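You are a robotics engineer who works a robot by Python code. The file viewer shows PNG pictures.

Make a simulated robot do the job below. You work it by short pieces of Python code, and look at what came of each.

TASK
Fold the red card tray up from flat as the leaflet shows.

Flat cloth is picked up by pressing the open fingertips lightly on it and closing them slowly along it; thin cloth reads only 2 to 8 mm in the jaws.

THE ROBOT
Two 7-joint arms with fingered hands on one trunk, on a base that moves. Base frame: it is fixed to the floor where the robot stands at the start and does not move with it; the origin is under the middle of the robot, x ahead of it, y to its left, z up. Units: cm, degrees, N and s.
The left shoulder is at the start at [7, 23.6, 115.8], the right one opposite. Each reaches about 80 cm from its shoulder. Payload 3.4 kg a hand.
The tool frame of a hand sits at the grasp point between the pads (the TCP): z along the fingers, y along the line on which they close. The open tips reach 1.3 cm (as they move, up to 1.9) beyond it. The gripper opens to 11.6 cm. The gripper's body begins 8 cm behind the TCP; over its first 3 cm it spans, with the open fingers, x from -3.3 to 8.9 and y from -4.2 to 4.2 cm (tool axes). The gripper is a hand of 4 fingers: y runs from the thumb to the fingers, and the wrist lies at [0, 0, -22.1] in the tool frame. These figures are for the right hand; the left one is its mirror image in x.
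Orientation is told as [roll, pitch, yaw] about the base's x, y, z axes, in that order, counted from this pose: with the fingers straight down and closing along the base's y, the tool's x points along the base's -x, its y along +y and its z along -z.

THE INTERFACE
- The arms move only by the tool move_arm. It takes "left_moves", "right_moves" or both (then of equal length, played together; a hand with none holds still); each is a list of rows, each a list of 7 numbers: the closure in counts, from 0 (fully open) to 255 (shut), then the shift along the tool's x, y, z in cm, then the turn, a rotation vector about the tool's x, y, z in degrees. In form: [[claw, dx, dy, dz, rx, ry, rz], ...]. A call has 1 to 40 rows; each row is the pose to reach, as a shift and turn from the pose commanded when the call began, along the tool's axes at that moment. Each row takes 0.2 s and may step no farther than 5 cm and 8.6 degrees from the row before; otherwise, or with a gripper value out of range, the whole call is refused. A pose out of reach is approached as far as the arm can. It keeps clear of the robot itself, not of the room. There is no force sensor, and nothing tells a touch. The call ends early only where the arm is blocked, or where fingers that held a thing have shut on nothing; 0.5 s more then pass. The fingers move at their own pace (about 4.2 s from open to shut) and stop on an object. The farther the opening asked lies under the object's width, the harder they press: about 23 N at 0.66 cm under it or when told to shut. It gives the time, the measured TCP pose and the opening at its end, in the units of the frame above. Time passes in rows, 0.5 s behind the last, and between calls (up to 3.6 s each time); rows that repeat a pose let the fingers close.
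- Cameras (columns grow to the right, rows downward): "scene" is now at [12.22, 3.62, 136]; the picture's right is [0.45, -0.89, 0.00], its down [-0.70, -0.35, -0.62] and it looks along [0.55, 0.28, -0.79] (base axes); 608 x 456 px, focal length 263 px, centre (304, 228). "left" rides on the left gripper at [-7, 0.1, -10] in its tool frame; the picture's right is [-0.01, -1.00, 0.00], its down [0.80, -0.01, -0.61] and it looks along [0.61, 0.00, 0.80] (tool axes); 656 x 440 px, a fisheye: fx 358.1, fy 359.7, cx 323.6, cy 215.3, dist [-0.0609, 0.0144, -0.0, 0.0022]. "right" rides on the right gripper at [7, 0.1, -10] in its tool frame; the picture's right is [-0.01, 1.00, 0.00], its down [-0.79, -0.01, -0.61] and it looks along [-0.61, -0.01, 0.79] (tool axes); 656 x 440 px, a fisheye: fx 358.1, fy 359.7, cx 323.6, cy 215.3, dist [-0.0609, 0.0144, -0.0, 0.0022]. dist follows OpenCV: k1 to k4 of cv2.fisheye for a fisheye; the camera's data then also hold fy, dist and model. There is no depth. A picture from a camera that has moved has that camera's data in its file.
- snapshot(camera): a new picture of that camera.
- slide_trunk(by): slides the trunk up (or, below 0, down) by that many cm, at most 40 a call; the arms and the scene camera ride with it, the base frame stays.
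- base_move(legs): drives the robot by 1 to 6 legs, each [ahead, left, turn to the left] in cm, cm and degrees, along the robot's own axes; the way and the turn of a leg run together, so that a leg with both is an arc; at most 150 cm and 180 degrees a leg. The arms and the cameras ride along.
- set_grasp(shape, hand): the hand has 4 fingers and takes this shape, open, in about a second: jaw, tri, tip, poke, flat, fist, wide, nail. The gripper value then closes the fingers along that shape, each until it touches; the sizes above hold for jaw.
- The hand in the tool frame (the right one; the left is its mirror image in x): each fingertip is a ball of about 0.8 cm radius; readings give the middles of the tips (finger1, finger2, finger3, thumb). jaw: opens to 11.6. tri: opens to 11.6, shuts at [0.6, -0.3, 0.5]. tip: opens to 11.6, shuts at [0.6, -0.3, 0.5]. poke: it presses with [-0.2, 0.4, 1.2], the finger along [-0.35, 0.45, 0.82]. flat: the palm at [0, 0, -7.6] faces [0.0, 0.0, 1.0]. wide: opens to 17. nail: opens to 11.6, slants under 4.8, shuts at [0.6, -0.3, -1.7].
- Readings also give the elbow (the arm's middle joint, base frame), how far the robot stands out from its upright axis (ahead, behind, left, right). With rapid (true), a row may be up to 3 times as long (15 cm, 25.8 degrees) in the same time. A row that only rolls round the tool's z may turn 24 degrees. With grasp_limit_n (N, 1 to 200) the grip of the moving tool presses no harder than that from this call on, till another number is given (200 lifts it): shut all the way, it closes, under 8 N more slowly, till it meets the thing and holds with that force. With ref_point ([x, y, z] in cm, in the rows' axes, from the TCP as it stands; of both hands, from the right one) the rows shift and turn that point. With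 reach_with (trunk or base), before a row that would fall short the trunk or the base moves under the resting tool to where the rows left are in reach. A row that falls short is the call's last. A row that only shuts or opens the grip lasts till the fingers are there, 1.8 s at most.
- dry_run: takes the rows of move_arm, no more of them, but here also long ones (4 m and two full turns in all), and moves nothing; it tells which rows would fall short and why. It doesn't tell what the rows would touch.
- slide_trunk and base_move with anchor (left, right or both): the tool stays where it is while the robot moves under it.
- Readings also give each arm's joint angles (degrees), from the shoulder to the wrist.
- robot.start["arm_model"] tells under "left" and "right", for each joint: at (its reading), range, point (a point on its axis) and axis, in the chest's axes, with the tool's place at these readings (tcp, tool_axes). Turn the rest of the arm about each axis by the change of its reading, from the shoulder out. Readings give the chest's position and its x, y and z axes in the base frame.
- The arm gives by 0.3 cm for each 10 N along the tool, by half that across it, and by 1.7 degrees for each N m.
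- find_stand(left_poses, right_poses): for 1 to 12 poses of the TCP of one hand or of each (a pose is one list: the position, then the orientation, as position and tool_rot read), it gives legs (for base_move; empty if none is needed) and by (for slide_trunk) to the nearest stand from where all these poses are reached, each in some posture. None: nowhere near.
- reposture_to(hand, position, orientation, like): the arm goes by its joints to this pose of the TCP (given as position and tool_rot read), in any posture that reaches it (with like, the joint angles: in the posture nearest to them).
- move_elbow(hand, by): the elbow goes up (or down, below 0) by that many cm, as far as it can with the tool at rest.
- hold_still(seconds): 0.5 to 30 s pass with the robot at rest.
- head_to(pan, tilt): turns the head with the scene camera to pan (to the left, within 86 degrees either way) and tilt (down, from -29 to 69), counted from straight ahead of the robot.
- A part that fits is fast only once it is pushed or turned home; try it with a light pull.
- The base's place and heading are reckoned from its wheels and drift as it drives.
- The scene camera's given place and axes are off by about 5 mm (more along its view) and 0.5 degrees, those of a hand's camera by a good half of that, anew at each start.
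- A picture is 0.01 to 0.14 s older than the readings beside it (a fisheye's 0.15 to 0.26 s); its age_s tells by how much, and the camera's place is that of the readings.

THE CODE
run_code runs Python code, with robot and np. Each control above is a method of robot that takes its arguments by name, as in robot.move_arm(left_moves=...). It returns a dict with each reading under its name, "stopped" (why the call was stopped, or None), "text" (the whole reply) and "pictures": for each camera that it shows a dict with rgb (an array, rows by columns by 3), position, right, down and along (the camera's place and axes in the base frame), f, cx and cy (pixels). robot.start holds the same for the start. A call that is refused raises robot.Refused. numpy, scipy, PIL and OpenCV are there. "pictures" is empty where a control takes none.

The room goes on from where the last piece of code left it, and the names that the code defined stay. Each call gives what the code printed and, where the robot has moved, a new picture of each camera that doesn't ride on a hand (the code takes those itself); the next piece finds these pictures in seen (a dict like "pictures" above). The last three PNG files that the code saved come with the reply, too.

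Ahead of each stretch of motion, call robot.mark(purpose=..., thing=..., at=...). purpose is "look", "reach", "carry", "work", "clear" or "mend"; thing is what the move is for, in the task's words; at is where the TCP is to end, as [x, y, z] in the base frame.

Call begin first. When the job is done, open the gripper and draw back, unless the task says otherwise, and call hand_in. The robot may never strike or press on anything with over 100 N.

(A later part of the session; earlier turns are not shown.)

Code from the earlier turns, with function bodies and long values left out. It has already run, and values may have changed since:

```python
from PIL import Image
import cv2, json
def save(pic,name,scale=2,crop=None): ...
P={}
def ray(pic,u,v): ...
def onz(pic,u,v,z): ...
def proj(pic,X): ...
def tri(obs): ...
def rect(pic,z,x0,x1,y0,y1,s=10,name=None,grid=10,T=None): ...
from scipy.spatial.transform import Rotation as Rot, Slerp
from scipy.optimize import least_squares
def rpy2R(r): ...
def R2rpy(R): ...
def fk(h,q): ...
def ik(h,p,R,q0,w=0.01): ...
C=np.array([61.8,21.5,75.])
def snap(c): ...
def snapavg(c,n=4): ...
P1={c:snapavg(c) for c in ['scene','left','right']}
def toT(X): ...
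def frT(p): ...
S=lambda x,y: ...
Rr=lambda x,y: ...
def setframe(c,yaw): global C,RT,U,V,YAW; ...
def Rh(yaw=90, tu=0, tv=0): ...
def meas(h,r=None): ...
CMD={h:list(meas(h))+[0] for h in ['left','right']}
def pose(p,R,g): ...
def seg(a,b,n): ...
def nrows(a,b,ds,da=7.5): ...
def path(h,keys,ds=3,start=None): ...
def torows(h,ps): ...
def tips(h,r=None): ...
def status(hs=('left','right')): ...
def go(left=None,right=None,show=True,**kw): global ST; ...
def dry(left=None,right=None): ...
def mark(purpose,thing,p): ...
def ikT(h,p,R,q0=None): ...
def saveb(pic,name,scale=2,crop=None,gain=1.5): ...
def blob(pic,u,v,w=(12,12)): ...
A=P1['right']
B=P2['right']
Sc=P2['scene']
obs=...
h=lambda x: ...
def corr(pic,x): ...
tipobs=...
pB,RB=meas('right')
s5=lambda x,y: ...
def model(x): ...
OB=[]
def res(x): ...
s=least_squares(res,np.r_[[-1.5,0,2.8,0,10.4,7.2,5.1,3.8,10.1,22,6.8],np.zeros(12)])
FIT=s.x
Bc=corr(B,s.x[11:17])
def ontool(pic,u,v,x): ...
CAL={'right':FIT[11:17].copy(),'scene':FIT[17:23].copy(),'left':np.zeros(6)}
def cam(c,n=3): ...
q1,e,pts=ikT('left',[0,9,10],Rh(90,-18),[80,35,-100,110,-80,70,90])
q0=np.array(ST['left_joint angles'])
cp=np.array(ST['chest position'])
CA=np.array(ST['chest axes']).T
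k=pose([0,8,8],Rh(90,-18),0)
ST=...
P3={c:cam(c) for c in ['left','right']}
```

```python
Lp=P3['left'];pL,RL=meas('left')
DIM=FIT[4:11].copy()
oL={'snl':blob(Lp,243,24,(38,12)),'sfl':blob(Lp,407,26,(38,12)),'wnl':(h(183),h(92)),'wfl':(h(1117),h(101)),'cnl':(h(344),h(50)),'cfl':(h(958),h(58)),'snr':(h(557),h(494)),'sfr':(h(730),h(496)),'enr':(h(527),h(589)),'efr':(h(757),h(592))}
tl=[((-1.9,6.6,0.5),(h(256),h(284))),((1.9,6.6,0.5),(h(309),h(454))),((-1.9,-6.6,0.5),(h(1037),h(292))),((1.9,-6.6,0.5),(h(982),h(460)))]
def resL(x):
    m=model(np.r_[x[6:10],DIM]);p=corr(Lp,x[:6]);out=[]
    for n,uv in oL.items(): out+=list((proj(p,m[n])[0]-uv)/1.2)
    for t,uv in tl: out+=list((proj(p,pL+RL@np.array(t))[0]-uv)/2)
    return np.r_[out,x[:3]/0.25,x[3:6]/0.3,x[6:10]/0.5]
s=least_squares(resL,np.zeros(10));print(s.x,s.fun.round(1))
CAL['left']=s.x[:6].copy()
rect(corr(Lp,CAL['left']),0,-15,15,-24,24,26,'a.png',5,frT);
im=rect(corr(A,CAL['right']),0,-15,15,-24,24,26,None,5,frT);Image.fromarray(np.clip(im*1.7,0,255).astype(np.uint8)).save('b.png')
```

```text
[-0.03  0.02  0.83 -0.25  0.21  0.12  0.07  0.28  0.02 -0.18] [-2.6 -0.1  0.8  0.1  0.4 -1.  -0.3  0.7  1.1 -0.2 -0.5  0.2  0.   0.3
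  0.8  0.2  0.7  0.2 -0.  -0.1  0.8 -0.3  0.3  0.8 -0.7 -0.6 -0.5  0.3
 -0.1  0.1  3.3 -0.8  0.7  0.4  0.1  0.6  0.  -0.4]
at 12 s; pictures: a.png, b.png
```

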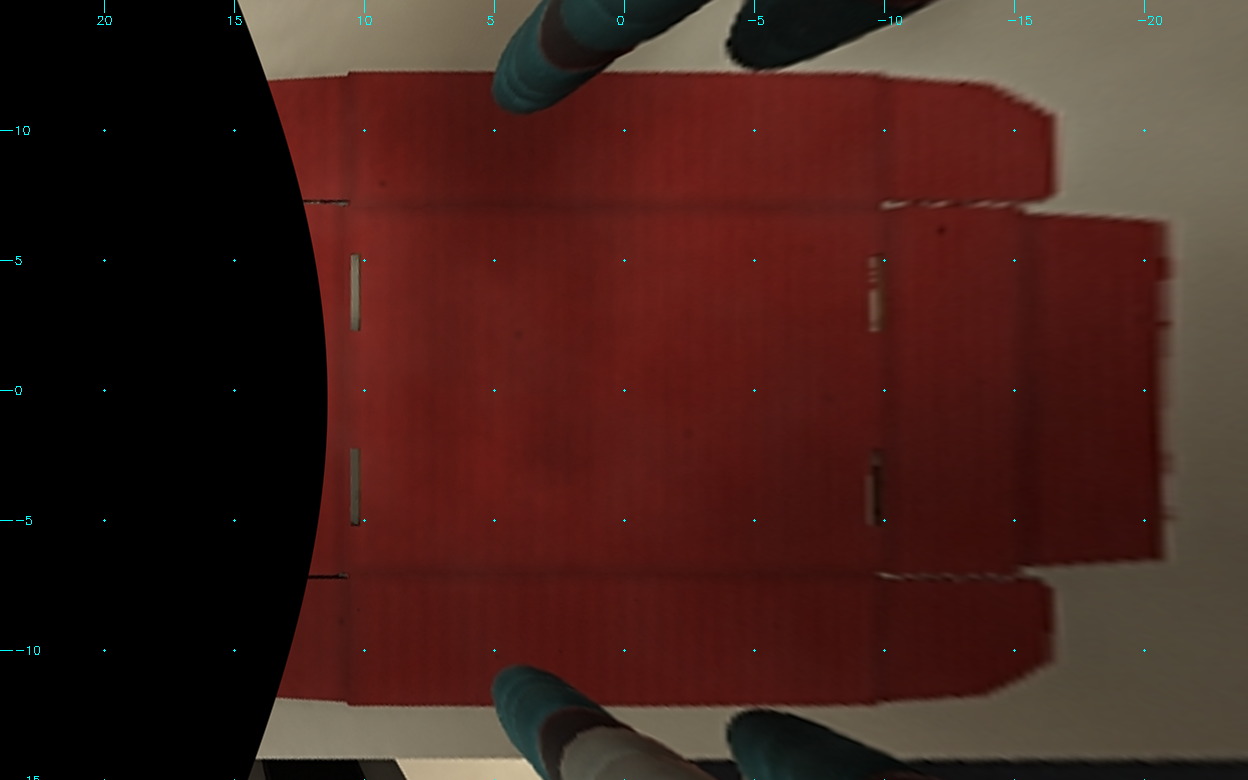

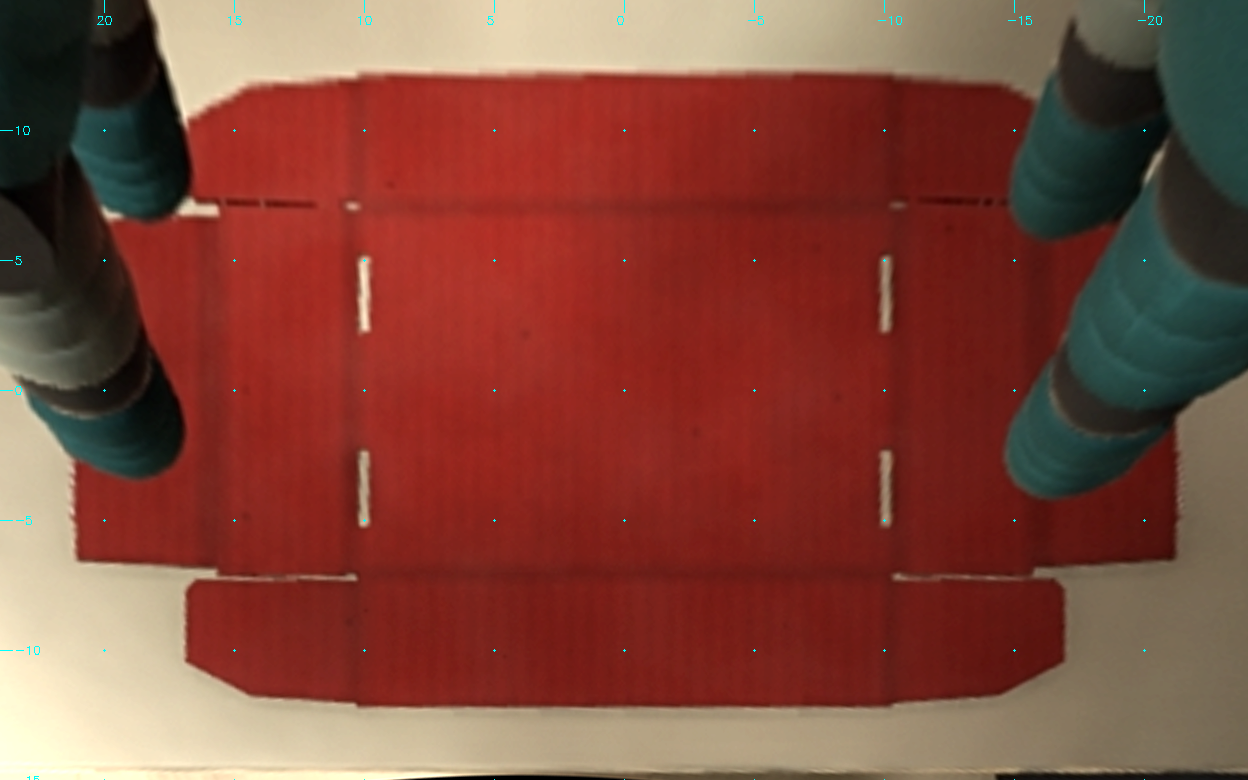

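```python
def at(pt,target,R,g,n=None):
    k=pose(np.array(target,float)-R@np.array(pt,float),R,g)
    return k+[n] if n else k
NT=np.array([0,-2.76,-0.38]);NF=np.array([0,2.76,-0.38])
kl=at([-1.9,0,0.5],[0,7.5,0.8-0.15],Rh(90,-18),222)
kl0=at([-1.9,0,0.5],[0,7.5,1.8],Rh(90,-18),222,17)
pl=path('left',[kl0,kl+[4]])
for p in pl: p[2]=222
kr=at(NT,[13.1,-4,0.7],Rh(90,0,22),160,16)
mark('reach','floor and far long wall of the red card tray',kr[0])
go(left=pl,right=path('right',[kr]))
def look(cs=('left','right')):
    global PIC
    PIC={c:cam(c) for c in ('left','right','scene')}
    for c,n in zip(cs,'abc'):
        if c=='scene': saveb(PIC[c],n+'.png',5,(190,150,420,330),1.2)
        else: saveb(PIC[c],n+'.png',2,gain=1.3 if c=='left' else 1.6)
look()
```

```text
t 16.3 stopped None
left T [0.06 5.86 1.99] err [0.06 0.02 0.28] rot err [-0.    0.1  -0.02] gap 1.42 g 222 q [  75.   42. -101.  116. -106.   59.   78.] elbow [-8.23 40.68 31.08]
   tips tool [[-1.9, 1.48, 0.47], [1.89, 1.46, 0.48], [1.97, -1.46, 0.45], [-1.96, -1.52, 0.49]]  tray [[-1.42, 7.52, 0.96], [-1.4, 3.92, 2.12], [1.52, 3.85, 2.17], [1.58, 7.57, 0.92]]
right T [10.15 -4.27  1.4 ] err [-0.25 -0.27  0.02] rot err [ 0.    0.1  -0.09] gap 4.26 g 160.0 q [  73.    7.  -91.   51.   94.  -93. -137.] elbow [ -4.76 -22.6   29.26]
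   tips tool [[1.91, 2.62, -1.47], [-1.93, 2.7, -1.48], [-1.86, -2.73, -1.47], [1.87, -2.7, -1.53]]  tray [[8.27, -6.18, 3.75], [8.21, -2.34, 3.79], [13.23, -2.42, 1.74], [13.22, -6.15, 1.81]]
at 16 s; pictures: scene, a.png, b.png
```

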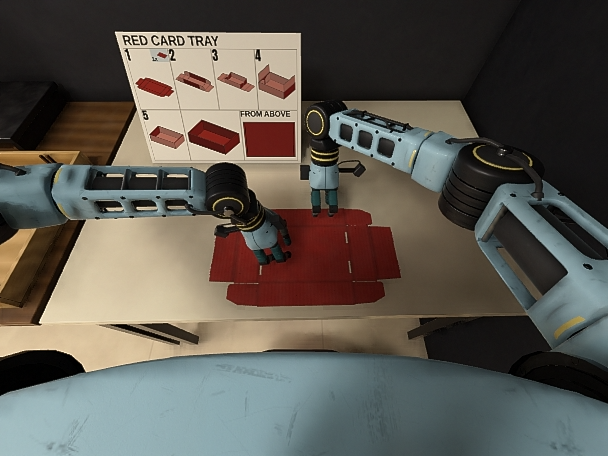

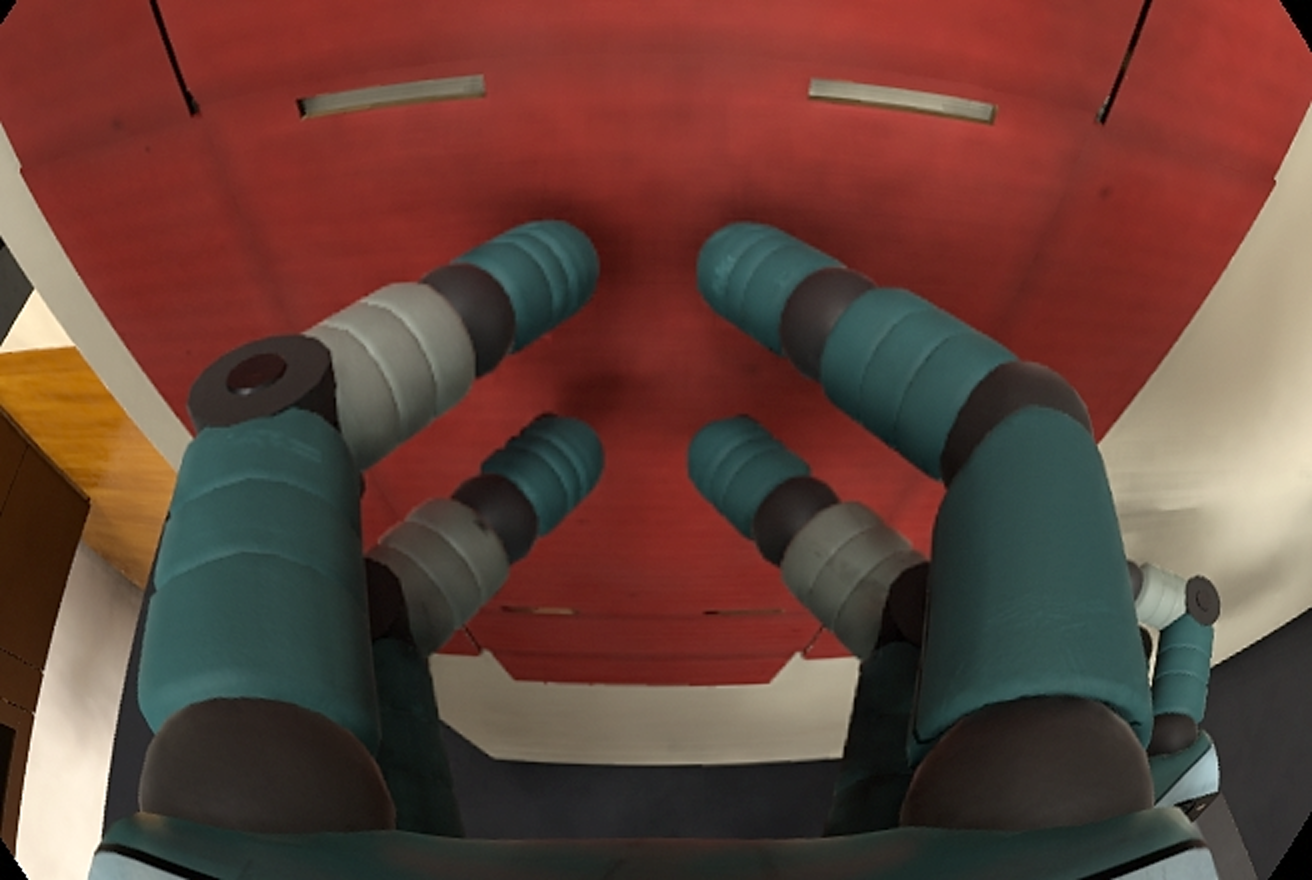

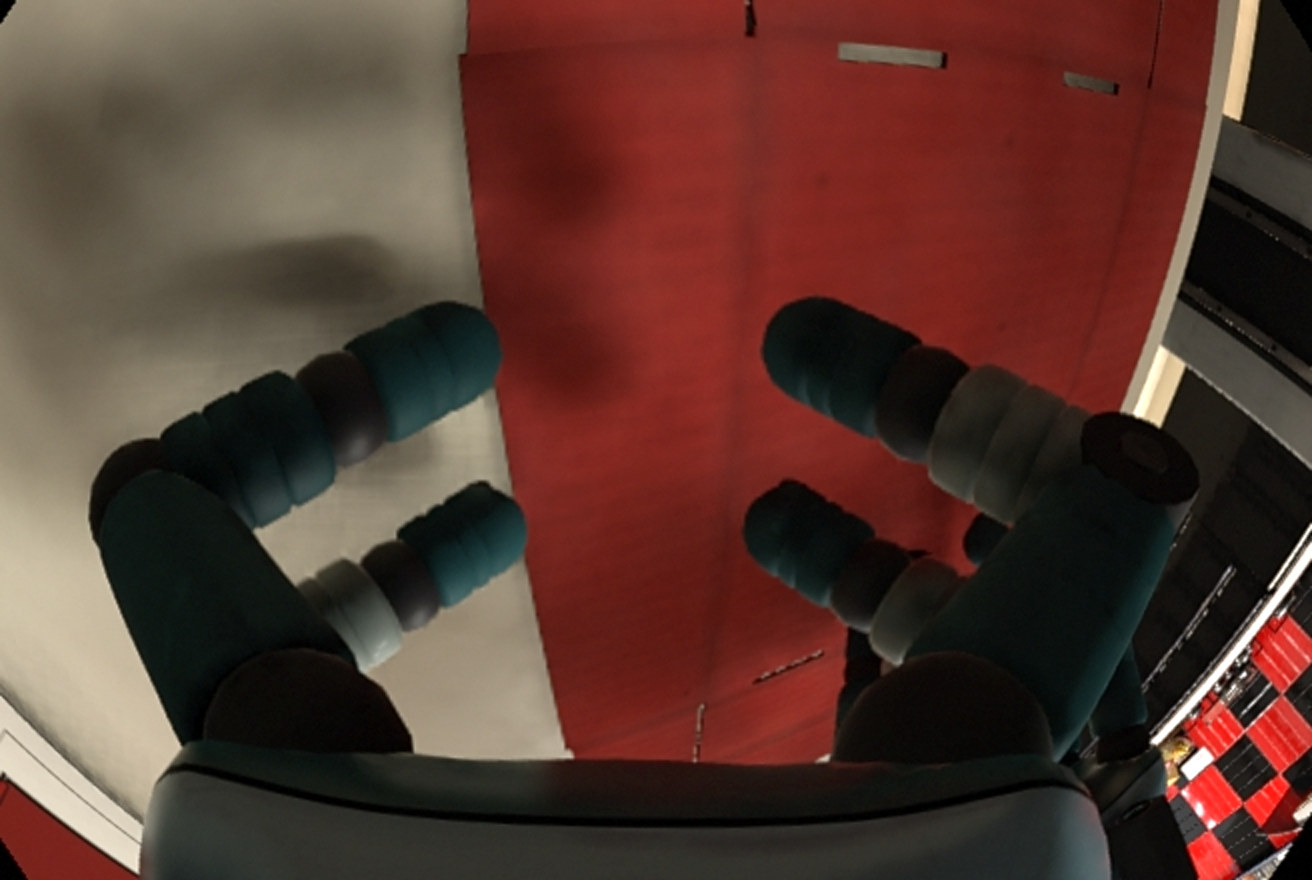

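```python
Rp=PIC['right']
oR={'sfr':(h(892),h(55)),'snr':(h(1091),h(84)),'wfr':(h(460),h(55)),'cfr':(h(750),h(32)),'cnr':(h(1151),h(84)),'cfl':(h(702),h(706)),'wfl':(h(565),h(750)),'sfl':(h(790),h(667)),'wnr':(h(1206),h(107))}
def fitpose(pic,o):
    f=lambda x:np.concatenate([proj(pic,model(np.r_[x,DIM])[n])[0]-uv for n,uv in o.items()])
    s=least_squares(f,np.zeros(4));return s.x,s.fun.round(1)
print(fitpose(Rp,oR))
def onT(pic,x,y,z=0,s=2): return toT(onz(pic,(x+0.5)/s-0.5,(y+0.5)/s-0.5,C[2]+z))
for xy in [(460,55),(473,200),(497,400),(541,630)]: print(onT(Rp,*xy))
oL={'snl':(h(392),h(95)),'sfl':(h(903),h(100)),'wnl':(h(20),h(170)),'wfl':(h(1277),h(181)),'cnl':(h(193),h(108)),'cfl':(h(1103),h(118)),'enr':(h(513),h(680)),'efr':(h(772),h(683))}
print(fitpose(PIC['left'],oL))
print(ST['chest position'],ST['robot x, y, heading'])
```

```text
(array([ 0.29,  0.26,  0.03, -0.09]), array([ 0.5,  0.2,  0.3,  0.1,  0.3,  0.2, -0.6, -0.9, -1.6,  0.8,  0.1,
       -0.3,  1.1,  0.8, -1.2,  0.1,  0.9, -0.6]))
[ 12.44 -10.09   0.  ]
[12.44 -7.62  0.  ]
[12.49 -3.65  0.  ]
[12.44  3.53  0.  ]
(array([ 0.06,  0.28, -0.13,  0.01]), array([-2. , -0.6,  3.4, -0.7, -1. ,  0.7, -1.3,  0.2,  1.9,  0.7, -2.1,
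       -0.4,  1.3,  0.9, -1.6,  0.1]))
[21.67, 13.32, 115.71] [21.41, 13.46, 12.5]
at 16 s; pictures: none, as the robot has not moved
```

```python
kl=at([-1.9,0,0.5],[0,7.5,0.8-0.35],Rh(90,-18),222,3)
kr=at(NT,[13.35,-4,-0.3],Rh(90,0,22),160,4)
mark('reach','far long wall of the red card tray',kr[0])
go(left=path('left',[kl]),right=path('right',[kr]))
look(('right',))
def tp(h_,pt): p,R=meas(h_);return toT(p+R@np.array(pt))
print(tp('right',NT))
```

```text
t 17.5 stopped None
left T [0.07 5.85 1.94] err [0.07 0.   0.43] rot err [0.2  0.19 0.05] gap 1.56 g 222.0 q [  75.   42. -101.  116. -106.   59.   78.] elbow [-8.4  40.83 30.9 ]
   tips tool [[-1.87, 1.47, 0.46], [1.89, 1.46, 0.48], [1.97, -1.46, 0.45], [-1.88, -1.5, 0.43]]  tray [[-1.4, 7.49, 0.94], [-1.39, 3.9, 2.07], [1.53, 3.84, 2.11], [1.57, 7.51, 0.95]]
right T [10.39 -4.16  0.48] err [-0.26 -0.16  0.1 ] rot err [ 0.    0.1  -0.09] gap 4.26 g 160.0 q [  72.    5.  -91.   47.   93.  -93. -139.] elbow [ -5.03 -21.76  28.83]
   tips tool [[1.91, 2.62, -1.47], [-1.93, 2.7, -1.48], [-1.86, -2.73, -1.47], [1.87, -2.7, -1.53]]  tray [[8.51, -6.07, 2.83], [8.45, -2.22, 2.87], [13.48, -2.3, 0.82], [13.47, -6.03, 0.89]]
[13.09 -4.16 -0.2 ]
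at 18 s; pictures: scene, a.png
```

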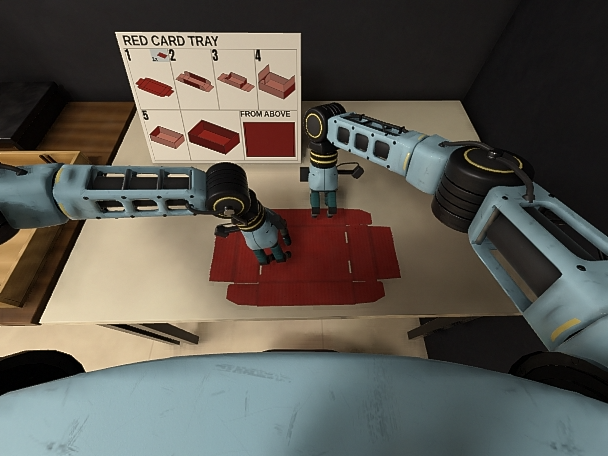

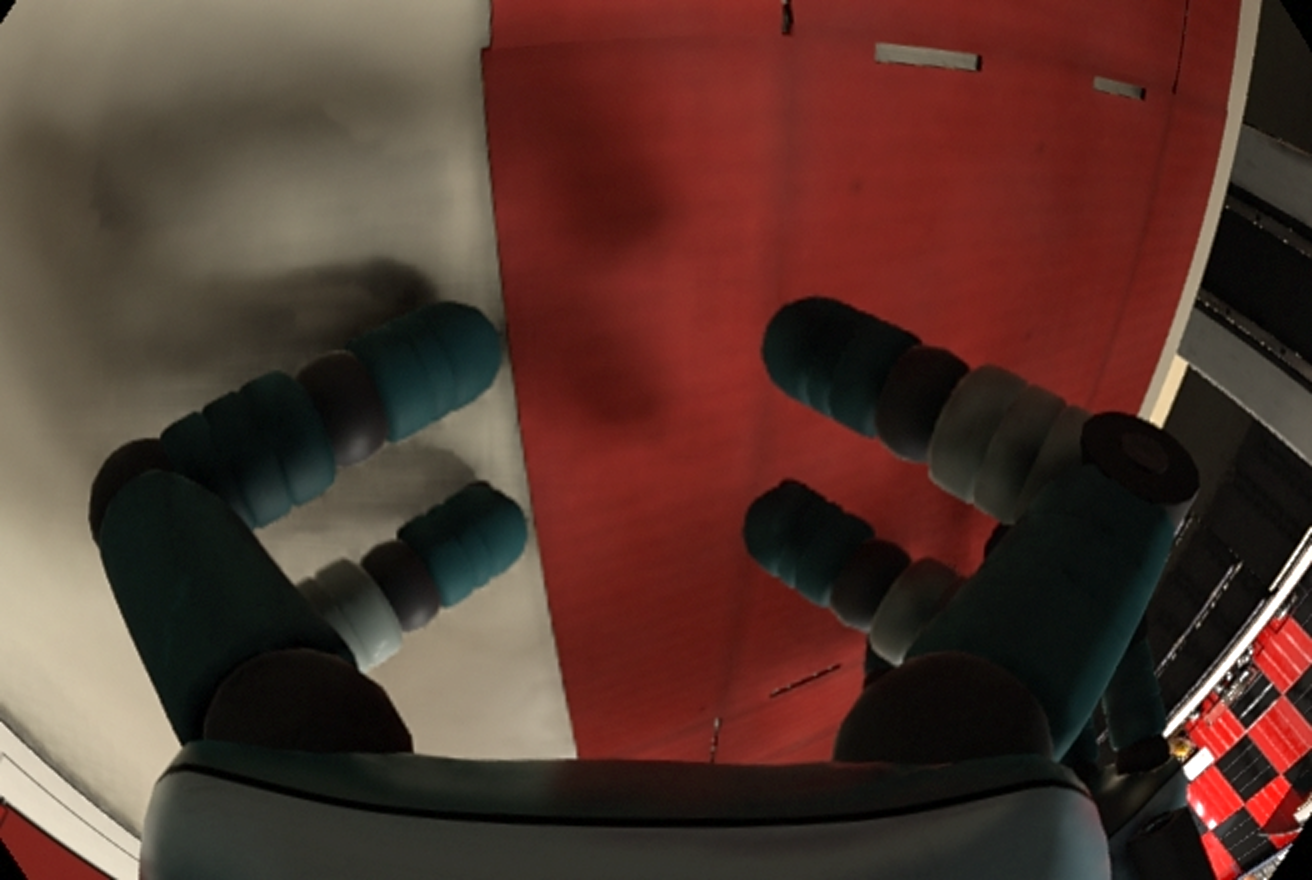

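```python
ks=[at(NT,[13.1,-4,-0.52],Rh(90,0,22),160,2),at(NT,[12.25,-4,-0.52],Rh(90,0,22),160,5)]
mark('work','far long wall of the red card tray',ks[-1][0])
go(right=path('right',ks))
look(('right',));saveb(PIC['right'],'b.png',5,(150,100,350,340),2.5)
print(tp('right',NT))
```

```text
t 19.4 stopped None
right T [ 9.47 -4.12  0.32] err [-0.08 -0.12  0.16] rot err [ 0.   -0.1   0.01] gap 4.33 g 160.0 q [  73.    7.  -93.   52.   95.  -91. -136.] elbow [ -4.88 -22.98  29.22]
   tips tool [[1.91, 2.62, -1.47], [-1.93, 2.7, -1.48], [-1.86, -2.73, -1.47], [1.87, -2.7, -1.53]]  tray [[7.58, -6.03, 2.66], [7.51, -2.19, 2.7], [12.55, -2.26, 0.67], [12.54, -5.99, 0.74]]
[12.17 -4.12 -0.35]
at 19 s; pictures: scene, a.png, b.png
```

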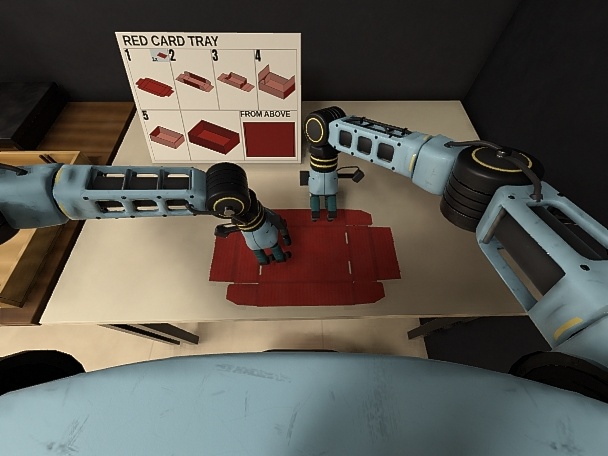

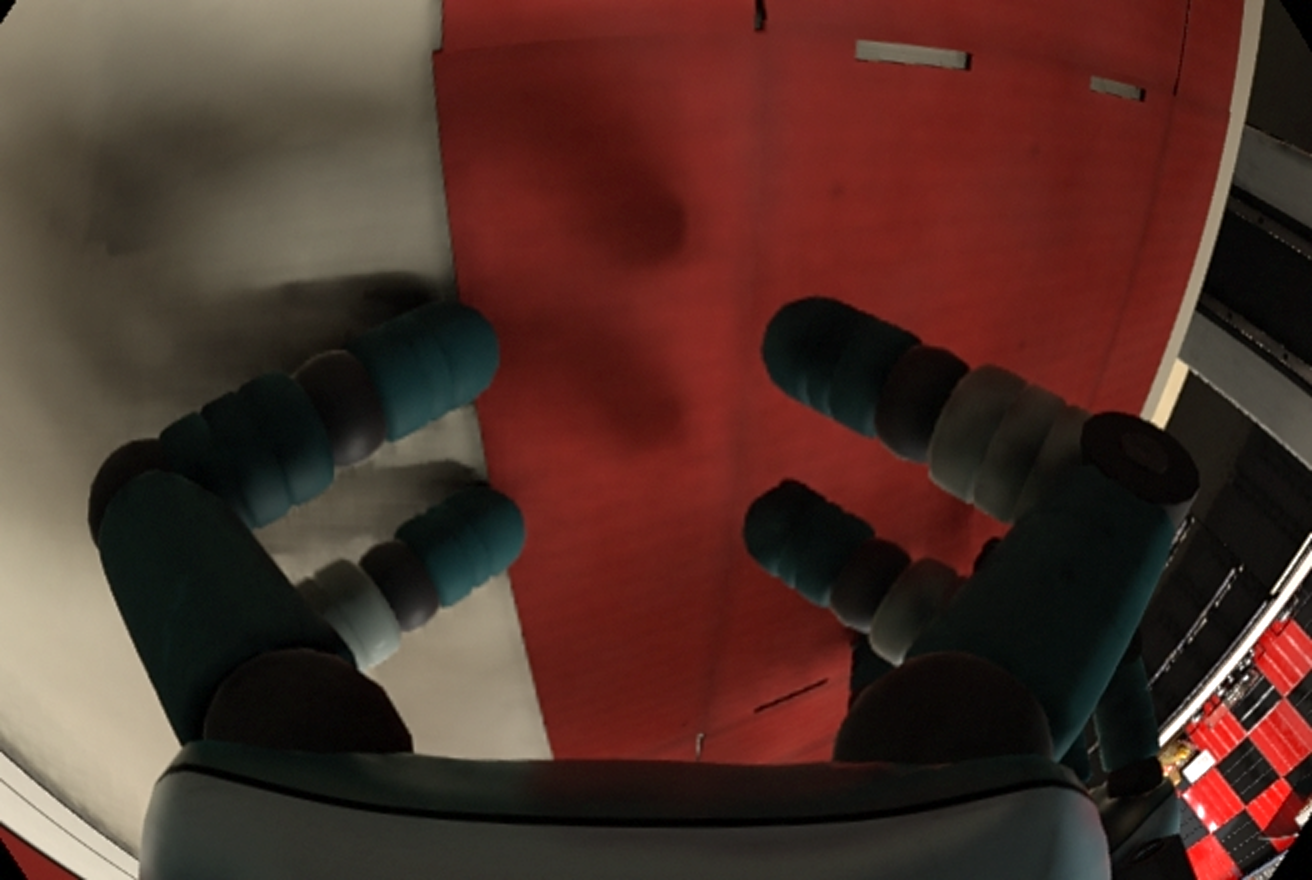

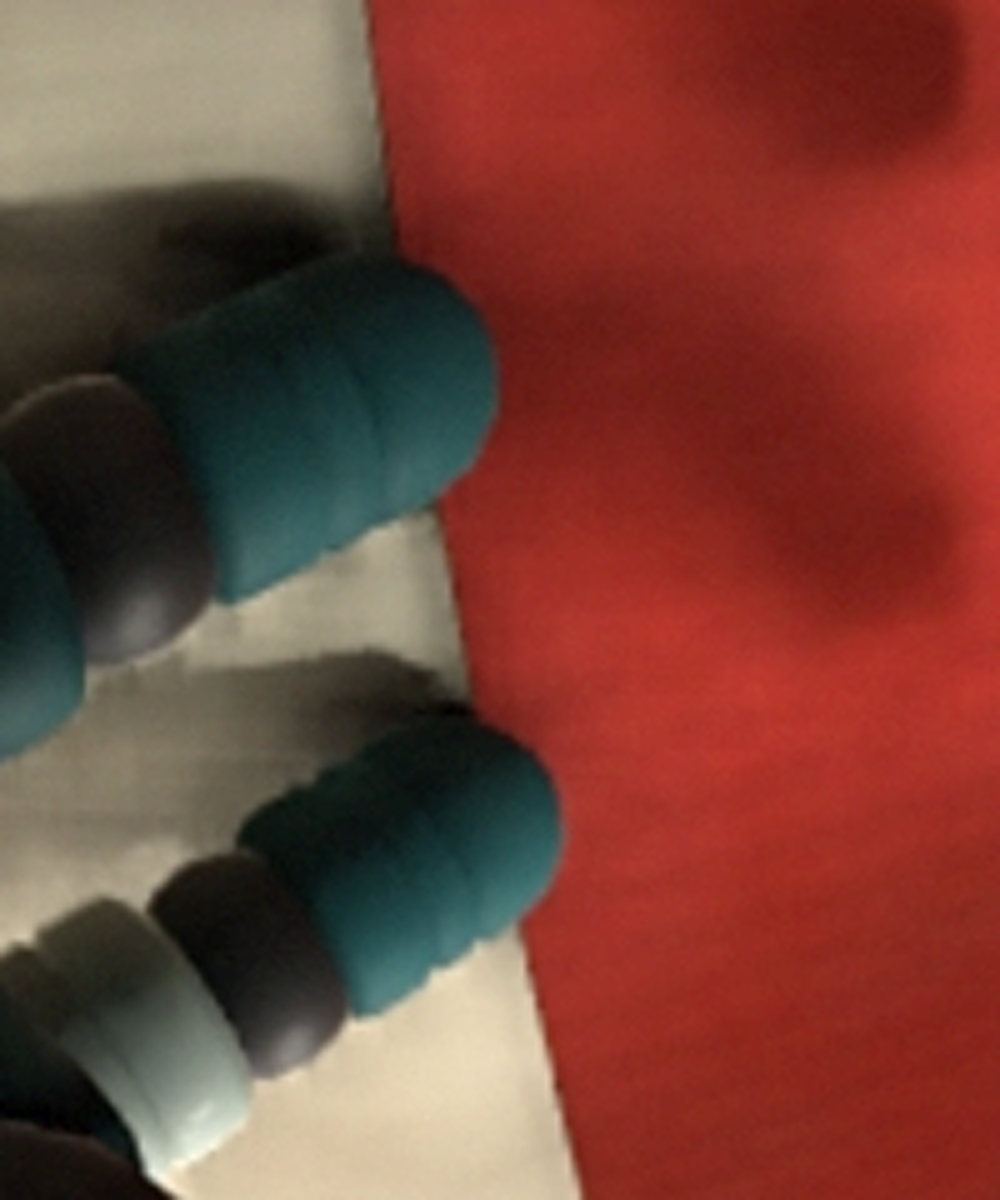

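```python
Rp=PIC['right']
oR={'sfr':(h(913),h(55)),'snr':(h(1118),h(88)),'wfr':(h(433),h(51)),'cfr':(h(760),h(26)),'cnr':(h(1177),h(91)),'cfl':(h(700),h(736)),'sfl':(h(791),h(696))}
print(fitpose(Rp,oR))
for xy in [(433,51),(447,200),(482,450),(528,640)]: print(onT(Rp,*xy))
saveb(PIC['left'],'a.png',2,gain=1.3)
rect(PIC['scene'],0,-15,15,-24,24,26,'b.png',5,frT);
rect(corr(Sc,CAL['scene']),0,-15,15,-24,24,26,'c.png',5,frT);
```

```text
(array([ 0.18,  0.23,  0.01, -0.39]), array([ 1. , -0.1,  0.4,  0.6,  0.1,  0.4, -0.8, -0.9, -1.4,  0.1,  0.7,
        0.1, -0.3,  0.1]))
[ 12.27 -10.2    0.  ]
[12.29 -7.96  0.  ]
[12.37 -3.4   0.  ]
[12.27  2.26  0.  ]
at 19 s; pictures: a.png, b.png, c.png
```

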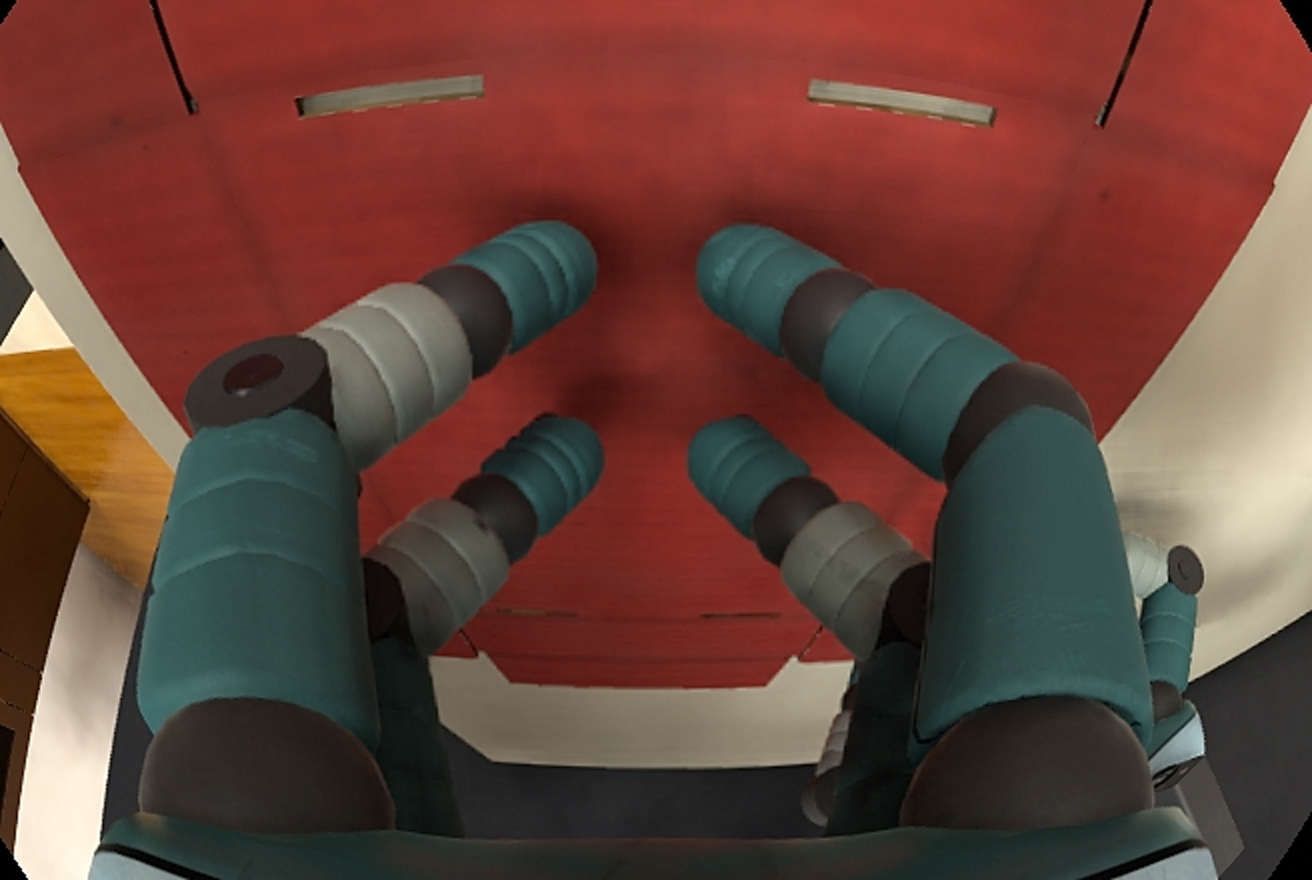

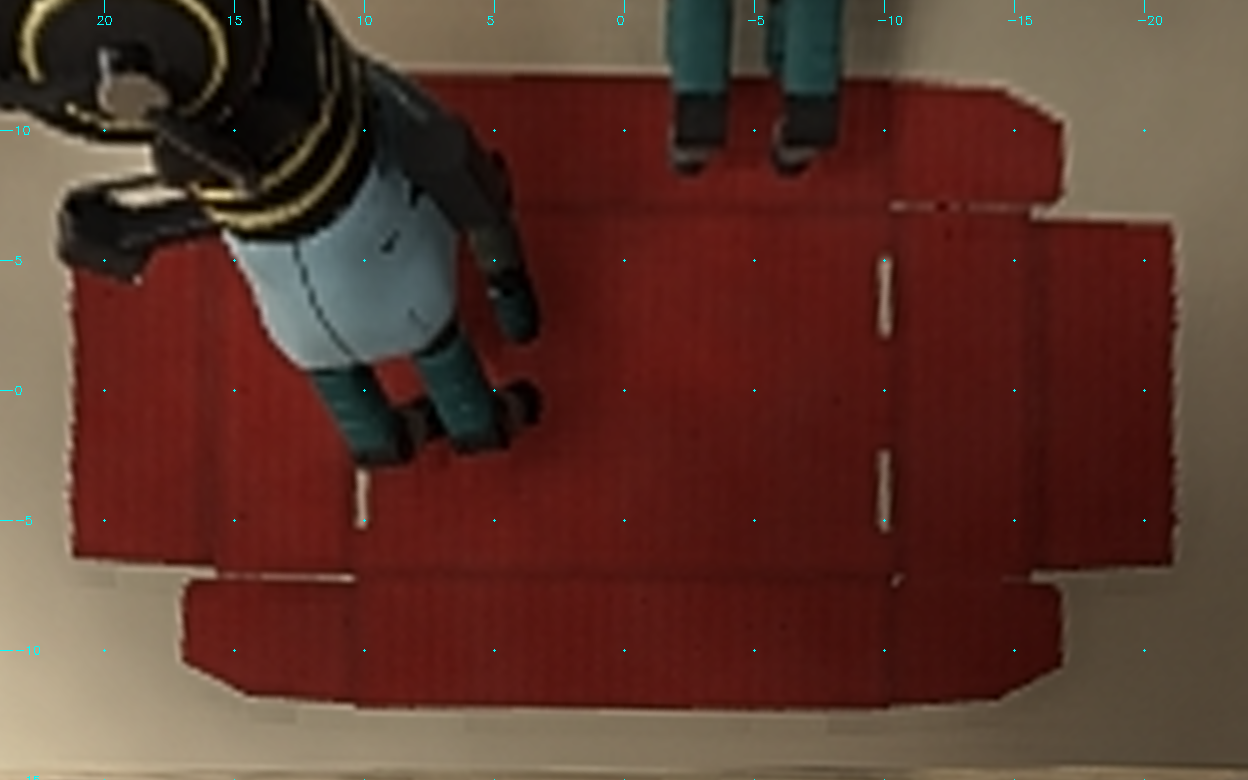

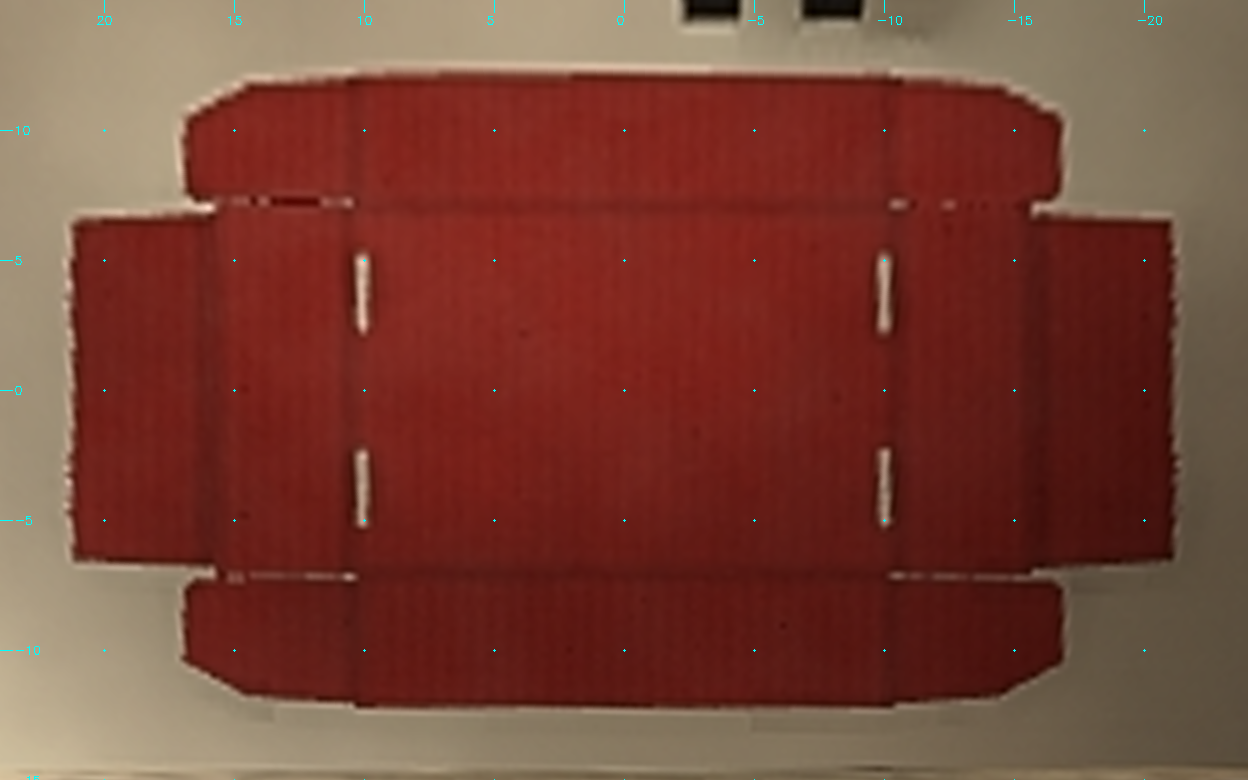

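```python
def arcF(th,r=4.7,tilt=22,n=1): 
    t=np.radians(th);return at(NT,[7.55+r*np.cos(t),-4,-0.35+r*np.sin(t)],Rh(90,0,tilt),160,n)
ks=[arcF(t) for t in (2,6,10,15,20,25,30)]
mark('work','far long wall of the red card tray',ks[-1][0])
go(right=path('right',ks))
look(('right','left'));saveb(PIC['right'],'c.png',5,(150,100,350,340),2.5)
print(tp('right',NT))
```

```text
t 21.2 stopped None
right T [ 8.65 -4.07  2.67] err [-0.27 -0.07 -0.01] rot err [ 0.   -0.    0.01] gap 4.25 g 160.0 q [  74.   10.  -92.   60.   95.  -93. -132.] elbow [ -4.65 -24.67  30.05]
   tips tool [[1.91, 2.62, -1.47], [-1.93, 2.7, -1.48], [-1.86, -2.73, -1.47], [1.87, -2.7, -1.53]]  tray [[6.77, -5.98, 5.02], [6.7, -2.14, 5.06], [11.73, -2.21, 3.01], [11.73, -5.94, 3.08]]
[11.35 -4.07  1.99]
at 21 s; pictures: scene, a.png, b.png, c.png
```

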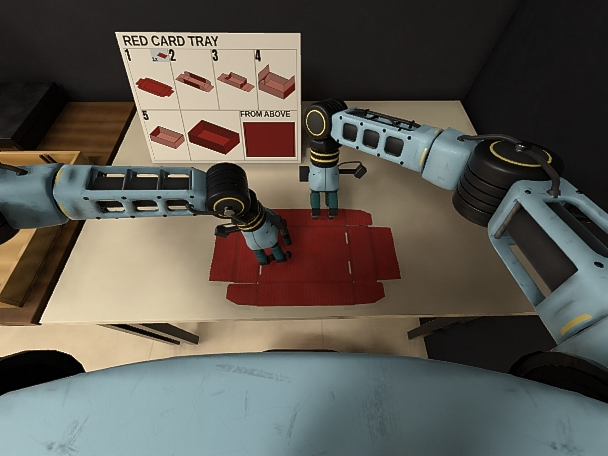

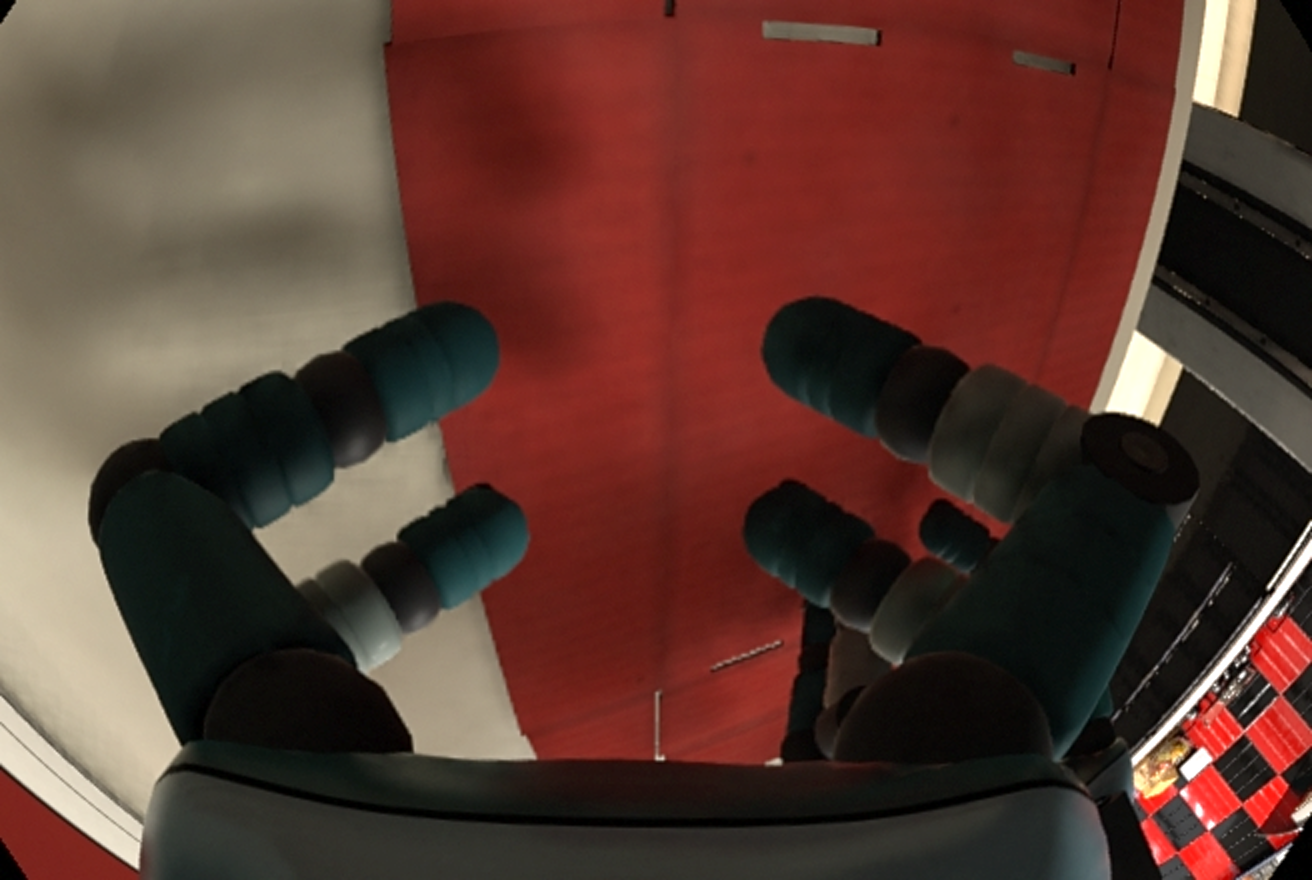

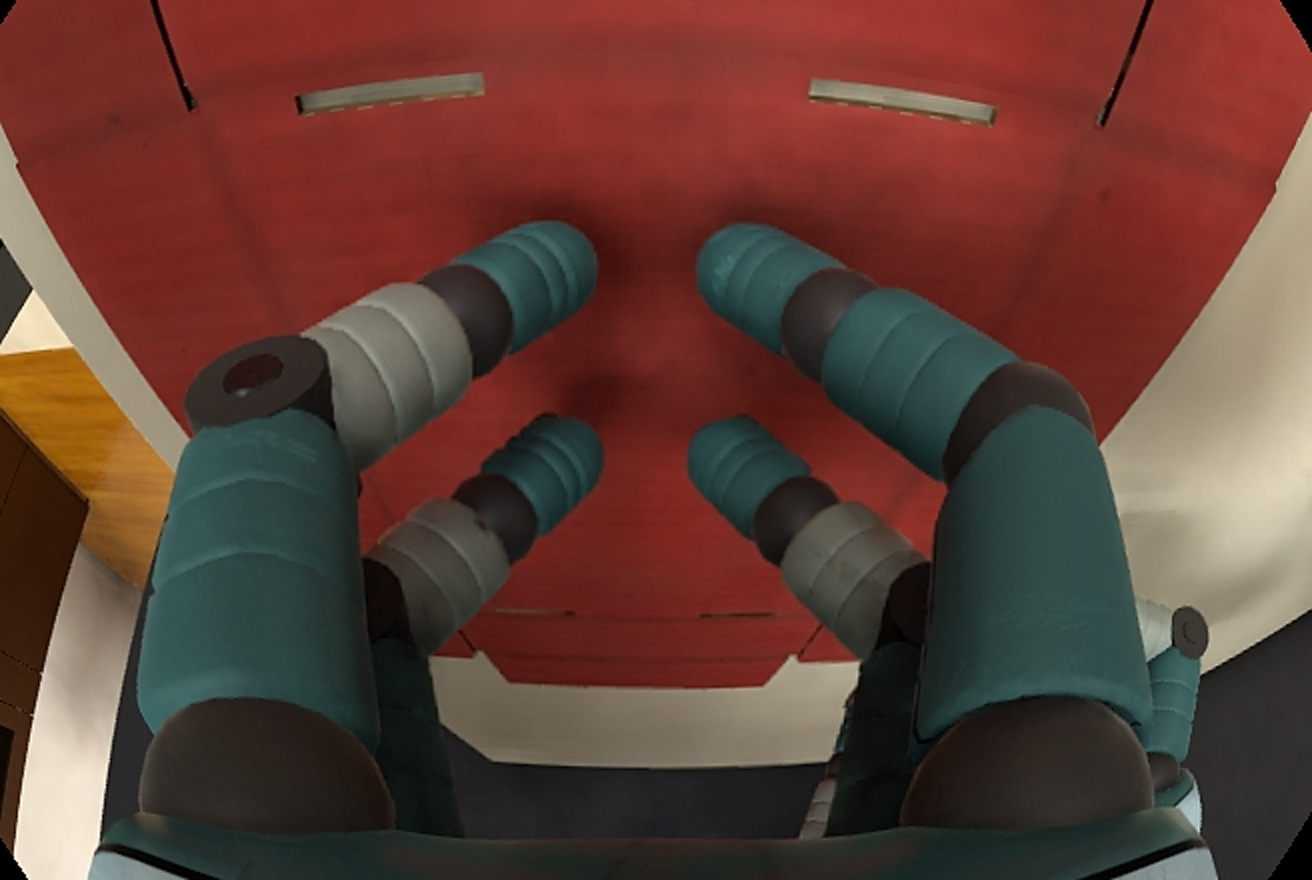

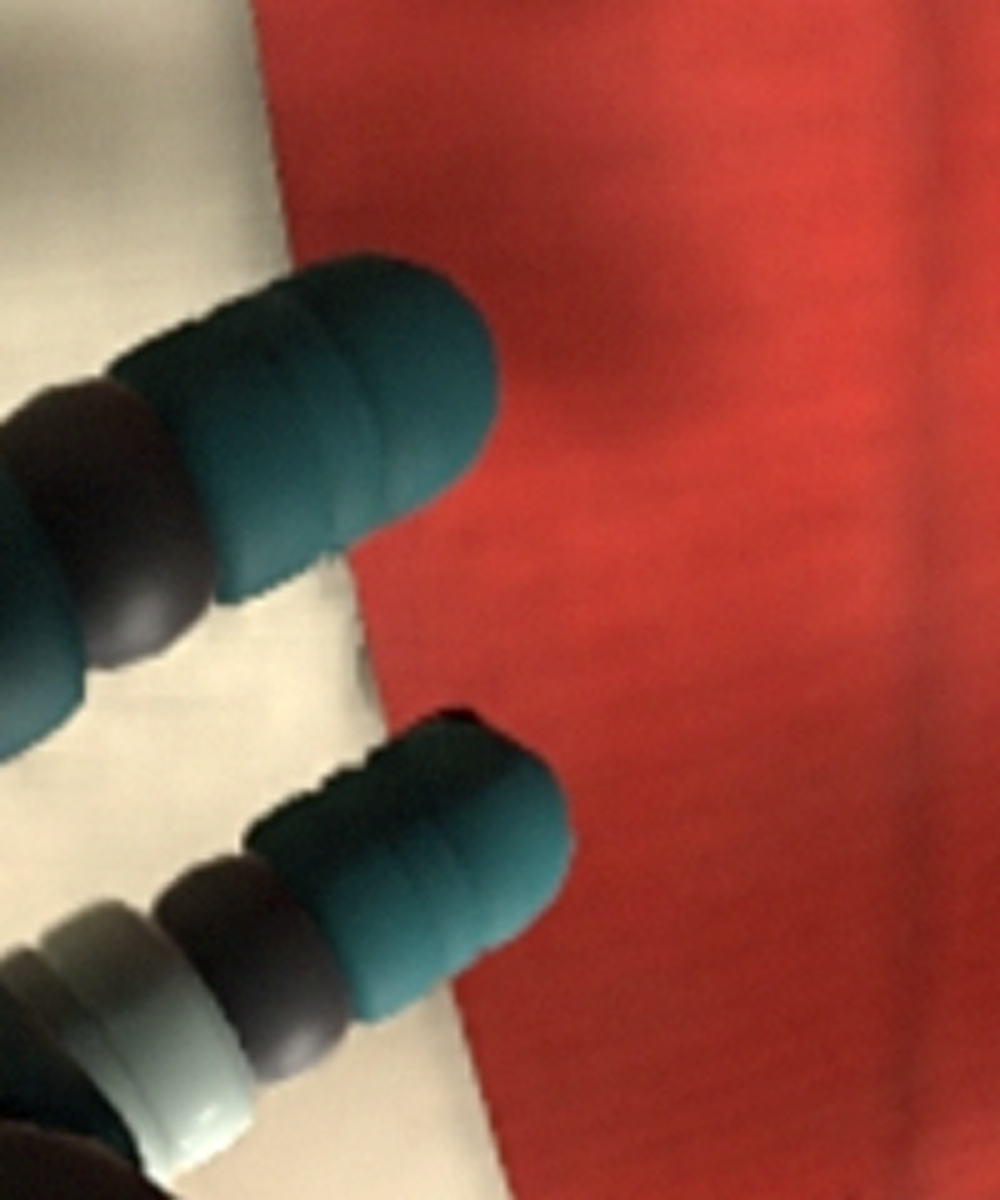

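```python
L8=cam('left',10);R8=cam('right',10)
def zoom(pic,box,s,gain):
    im=pic['rgb'][box[1]:box[3],box[0]:box[2]].astype(np.float32)
    im=cv2.resize(im,None,fx=s,fy=s,interpolation=cv2.INTER_CUBIC)
    return (255*np.clip(im/255*gain,0,1)**0.7).astype(np.uint8)
a=np.hstack([zoom(L8,(235,195,315,275),8,1.5),zoom(L8,(335,195,415,275),8,1.5)])
b=np.hstack([zoom(P3['left'],(115,195,195,275),8,1.5),zoom(P3['left'],(450,195,530,275),8,1.5)])
Image.fromarray(np.vstack([a,b])).save('a.png')
a=np.hstack([zoom(L8,(135,30,175,70),16,1.3),zoom(L8,(470,35,510,75),16,1.3)])
b=np.hstack([zoom(R8,(450,240,503,293),12,3)[:636,:636],zoom(P3['right'],(560,318,613,371),12,2.5)[:636,:636],np.zeros((636,8,3),np.uint8)])
Image.fromarray(np.vstack([a,b])).save('b.png')
a=np.hstack([zoom(P['left'],(566,155,619,208),12,1.5),zoom(P3['left'],(440,295,493,348),12,1.8)])
b=np.hstack([zoom(P['right'],(603,330,656,383),12,5),zoom(P1['right'],(603,330,656,383),12,5)])
Image.fromarray(np.vstack([a,b])).save('c.png')
```

```text
at 21 s; pictures: a.png, b.png, c.png
```

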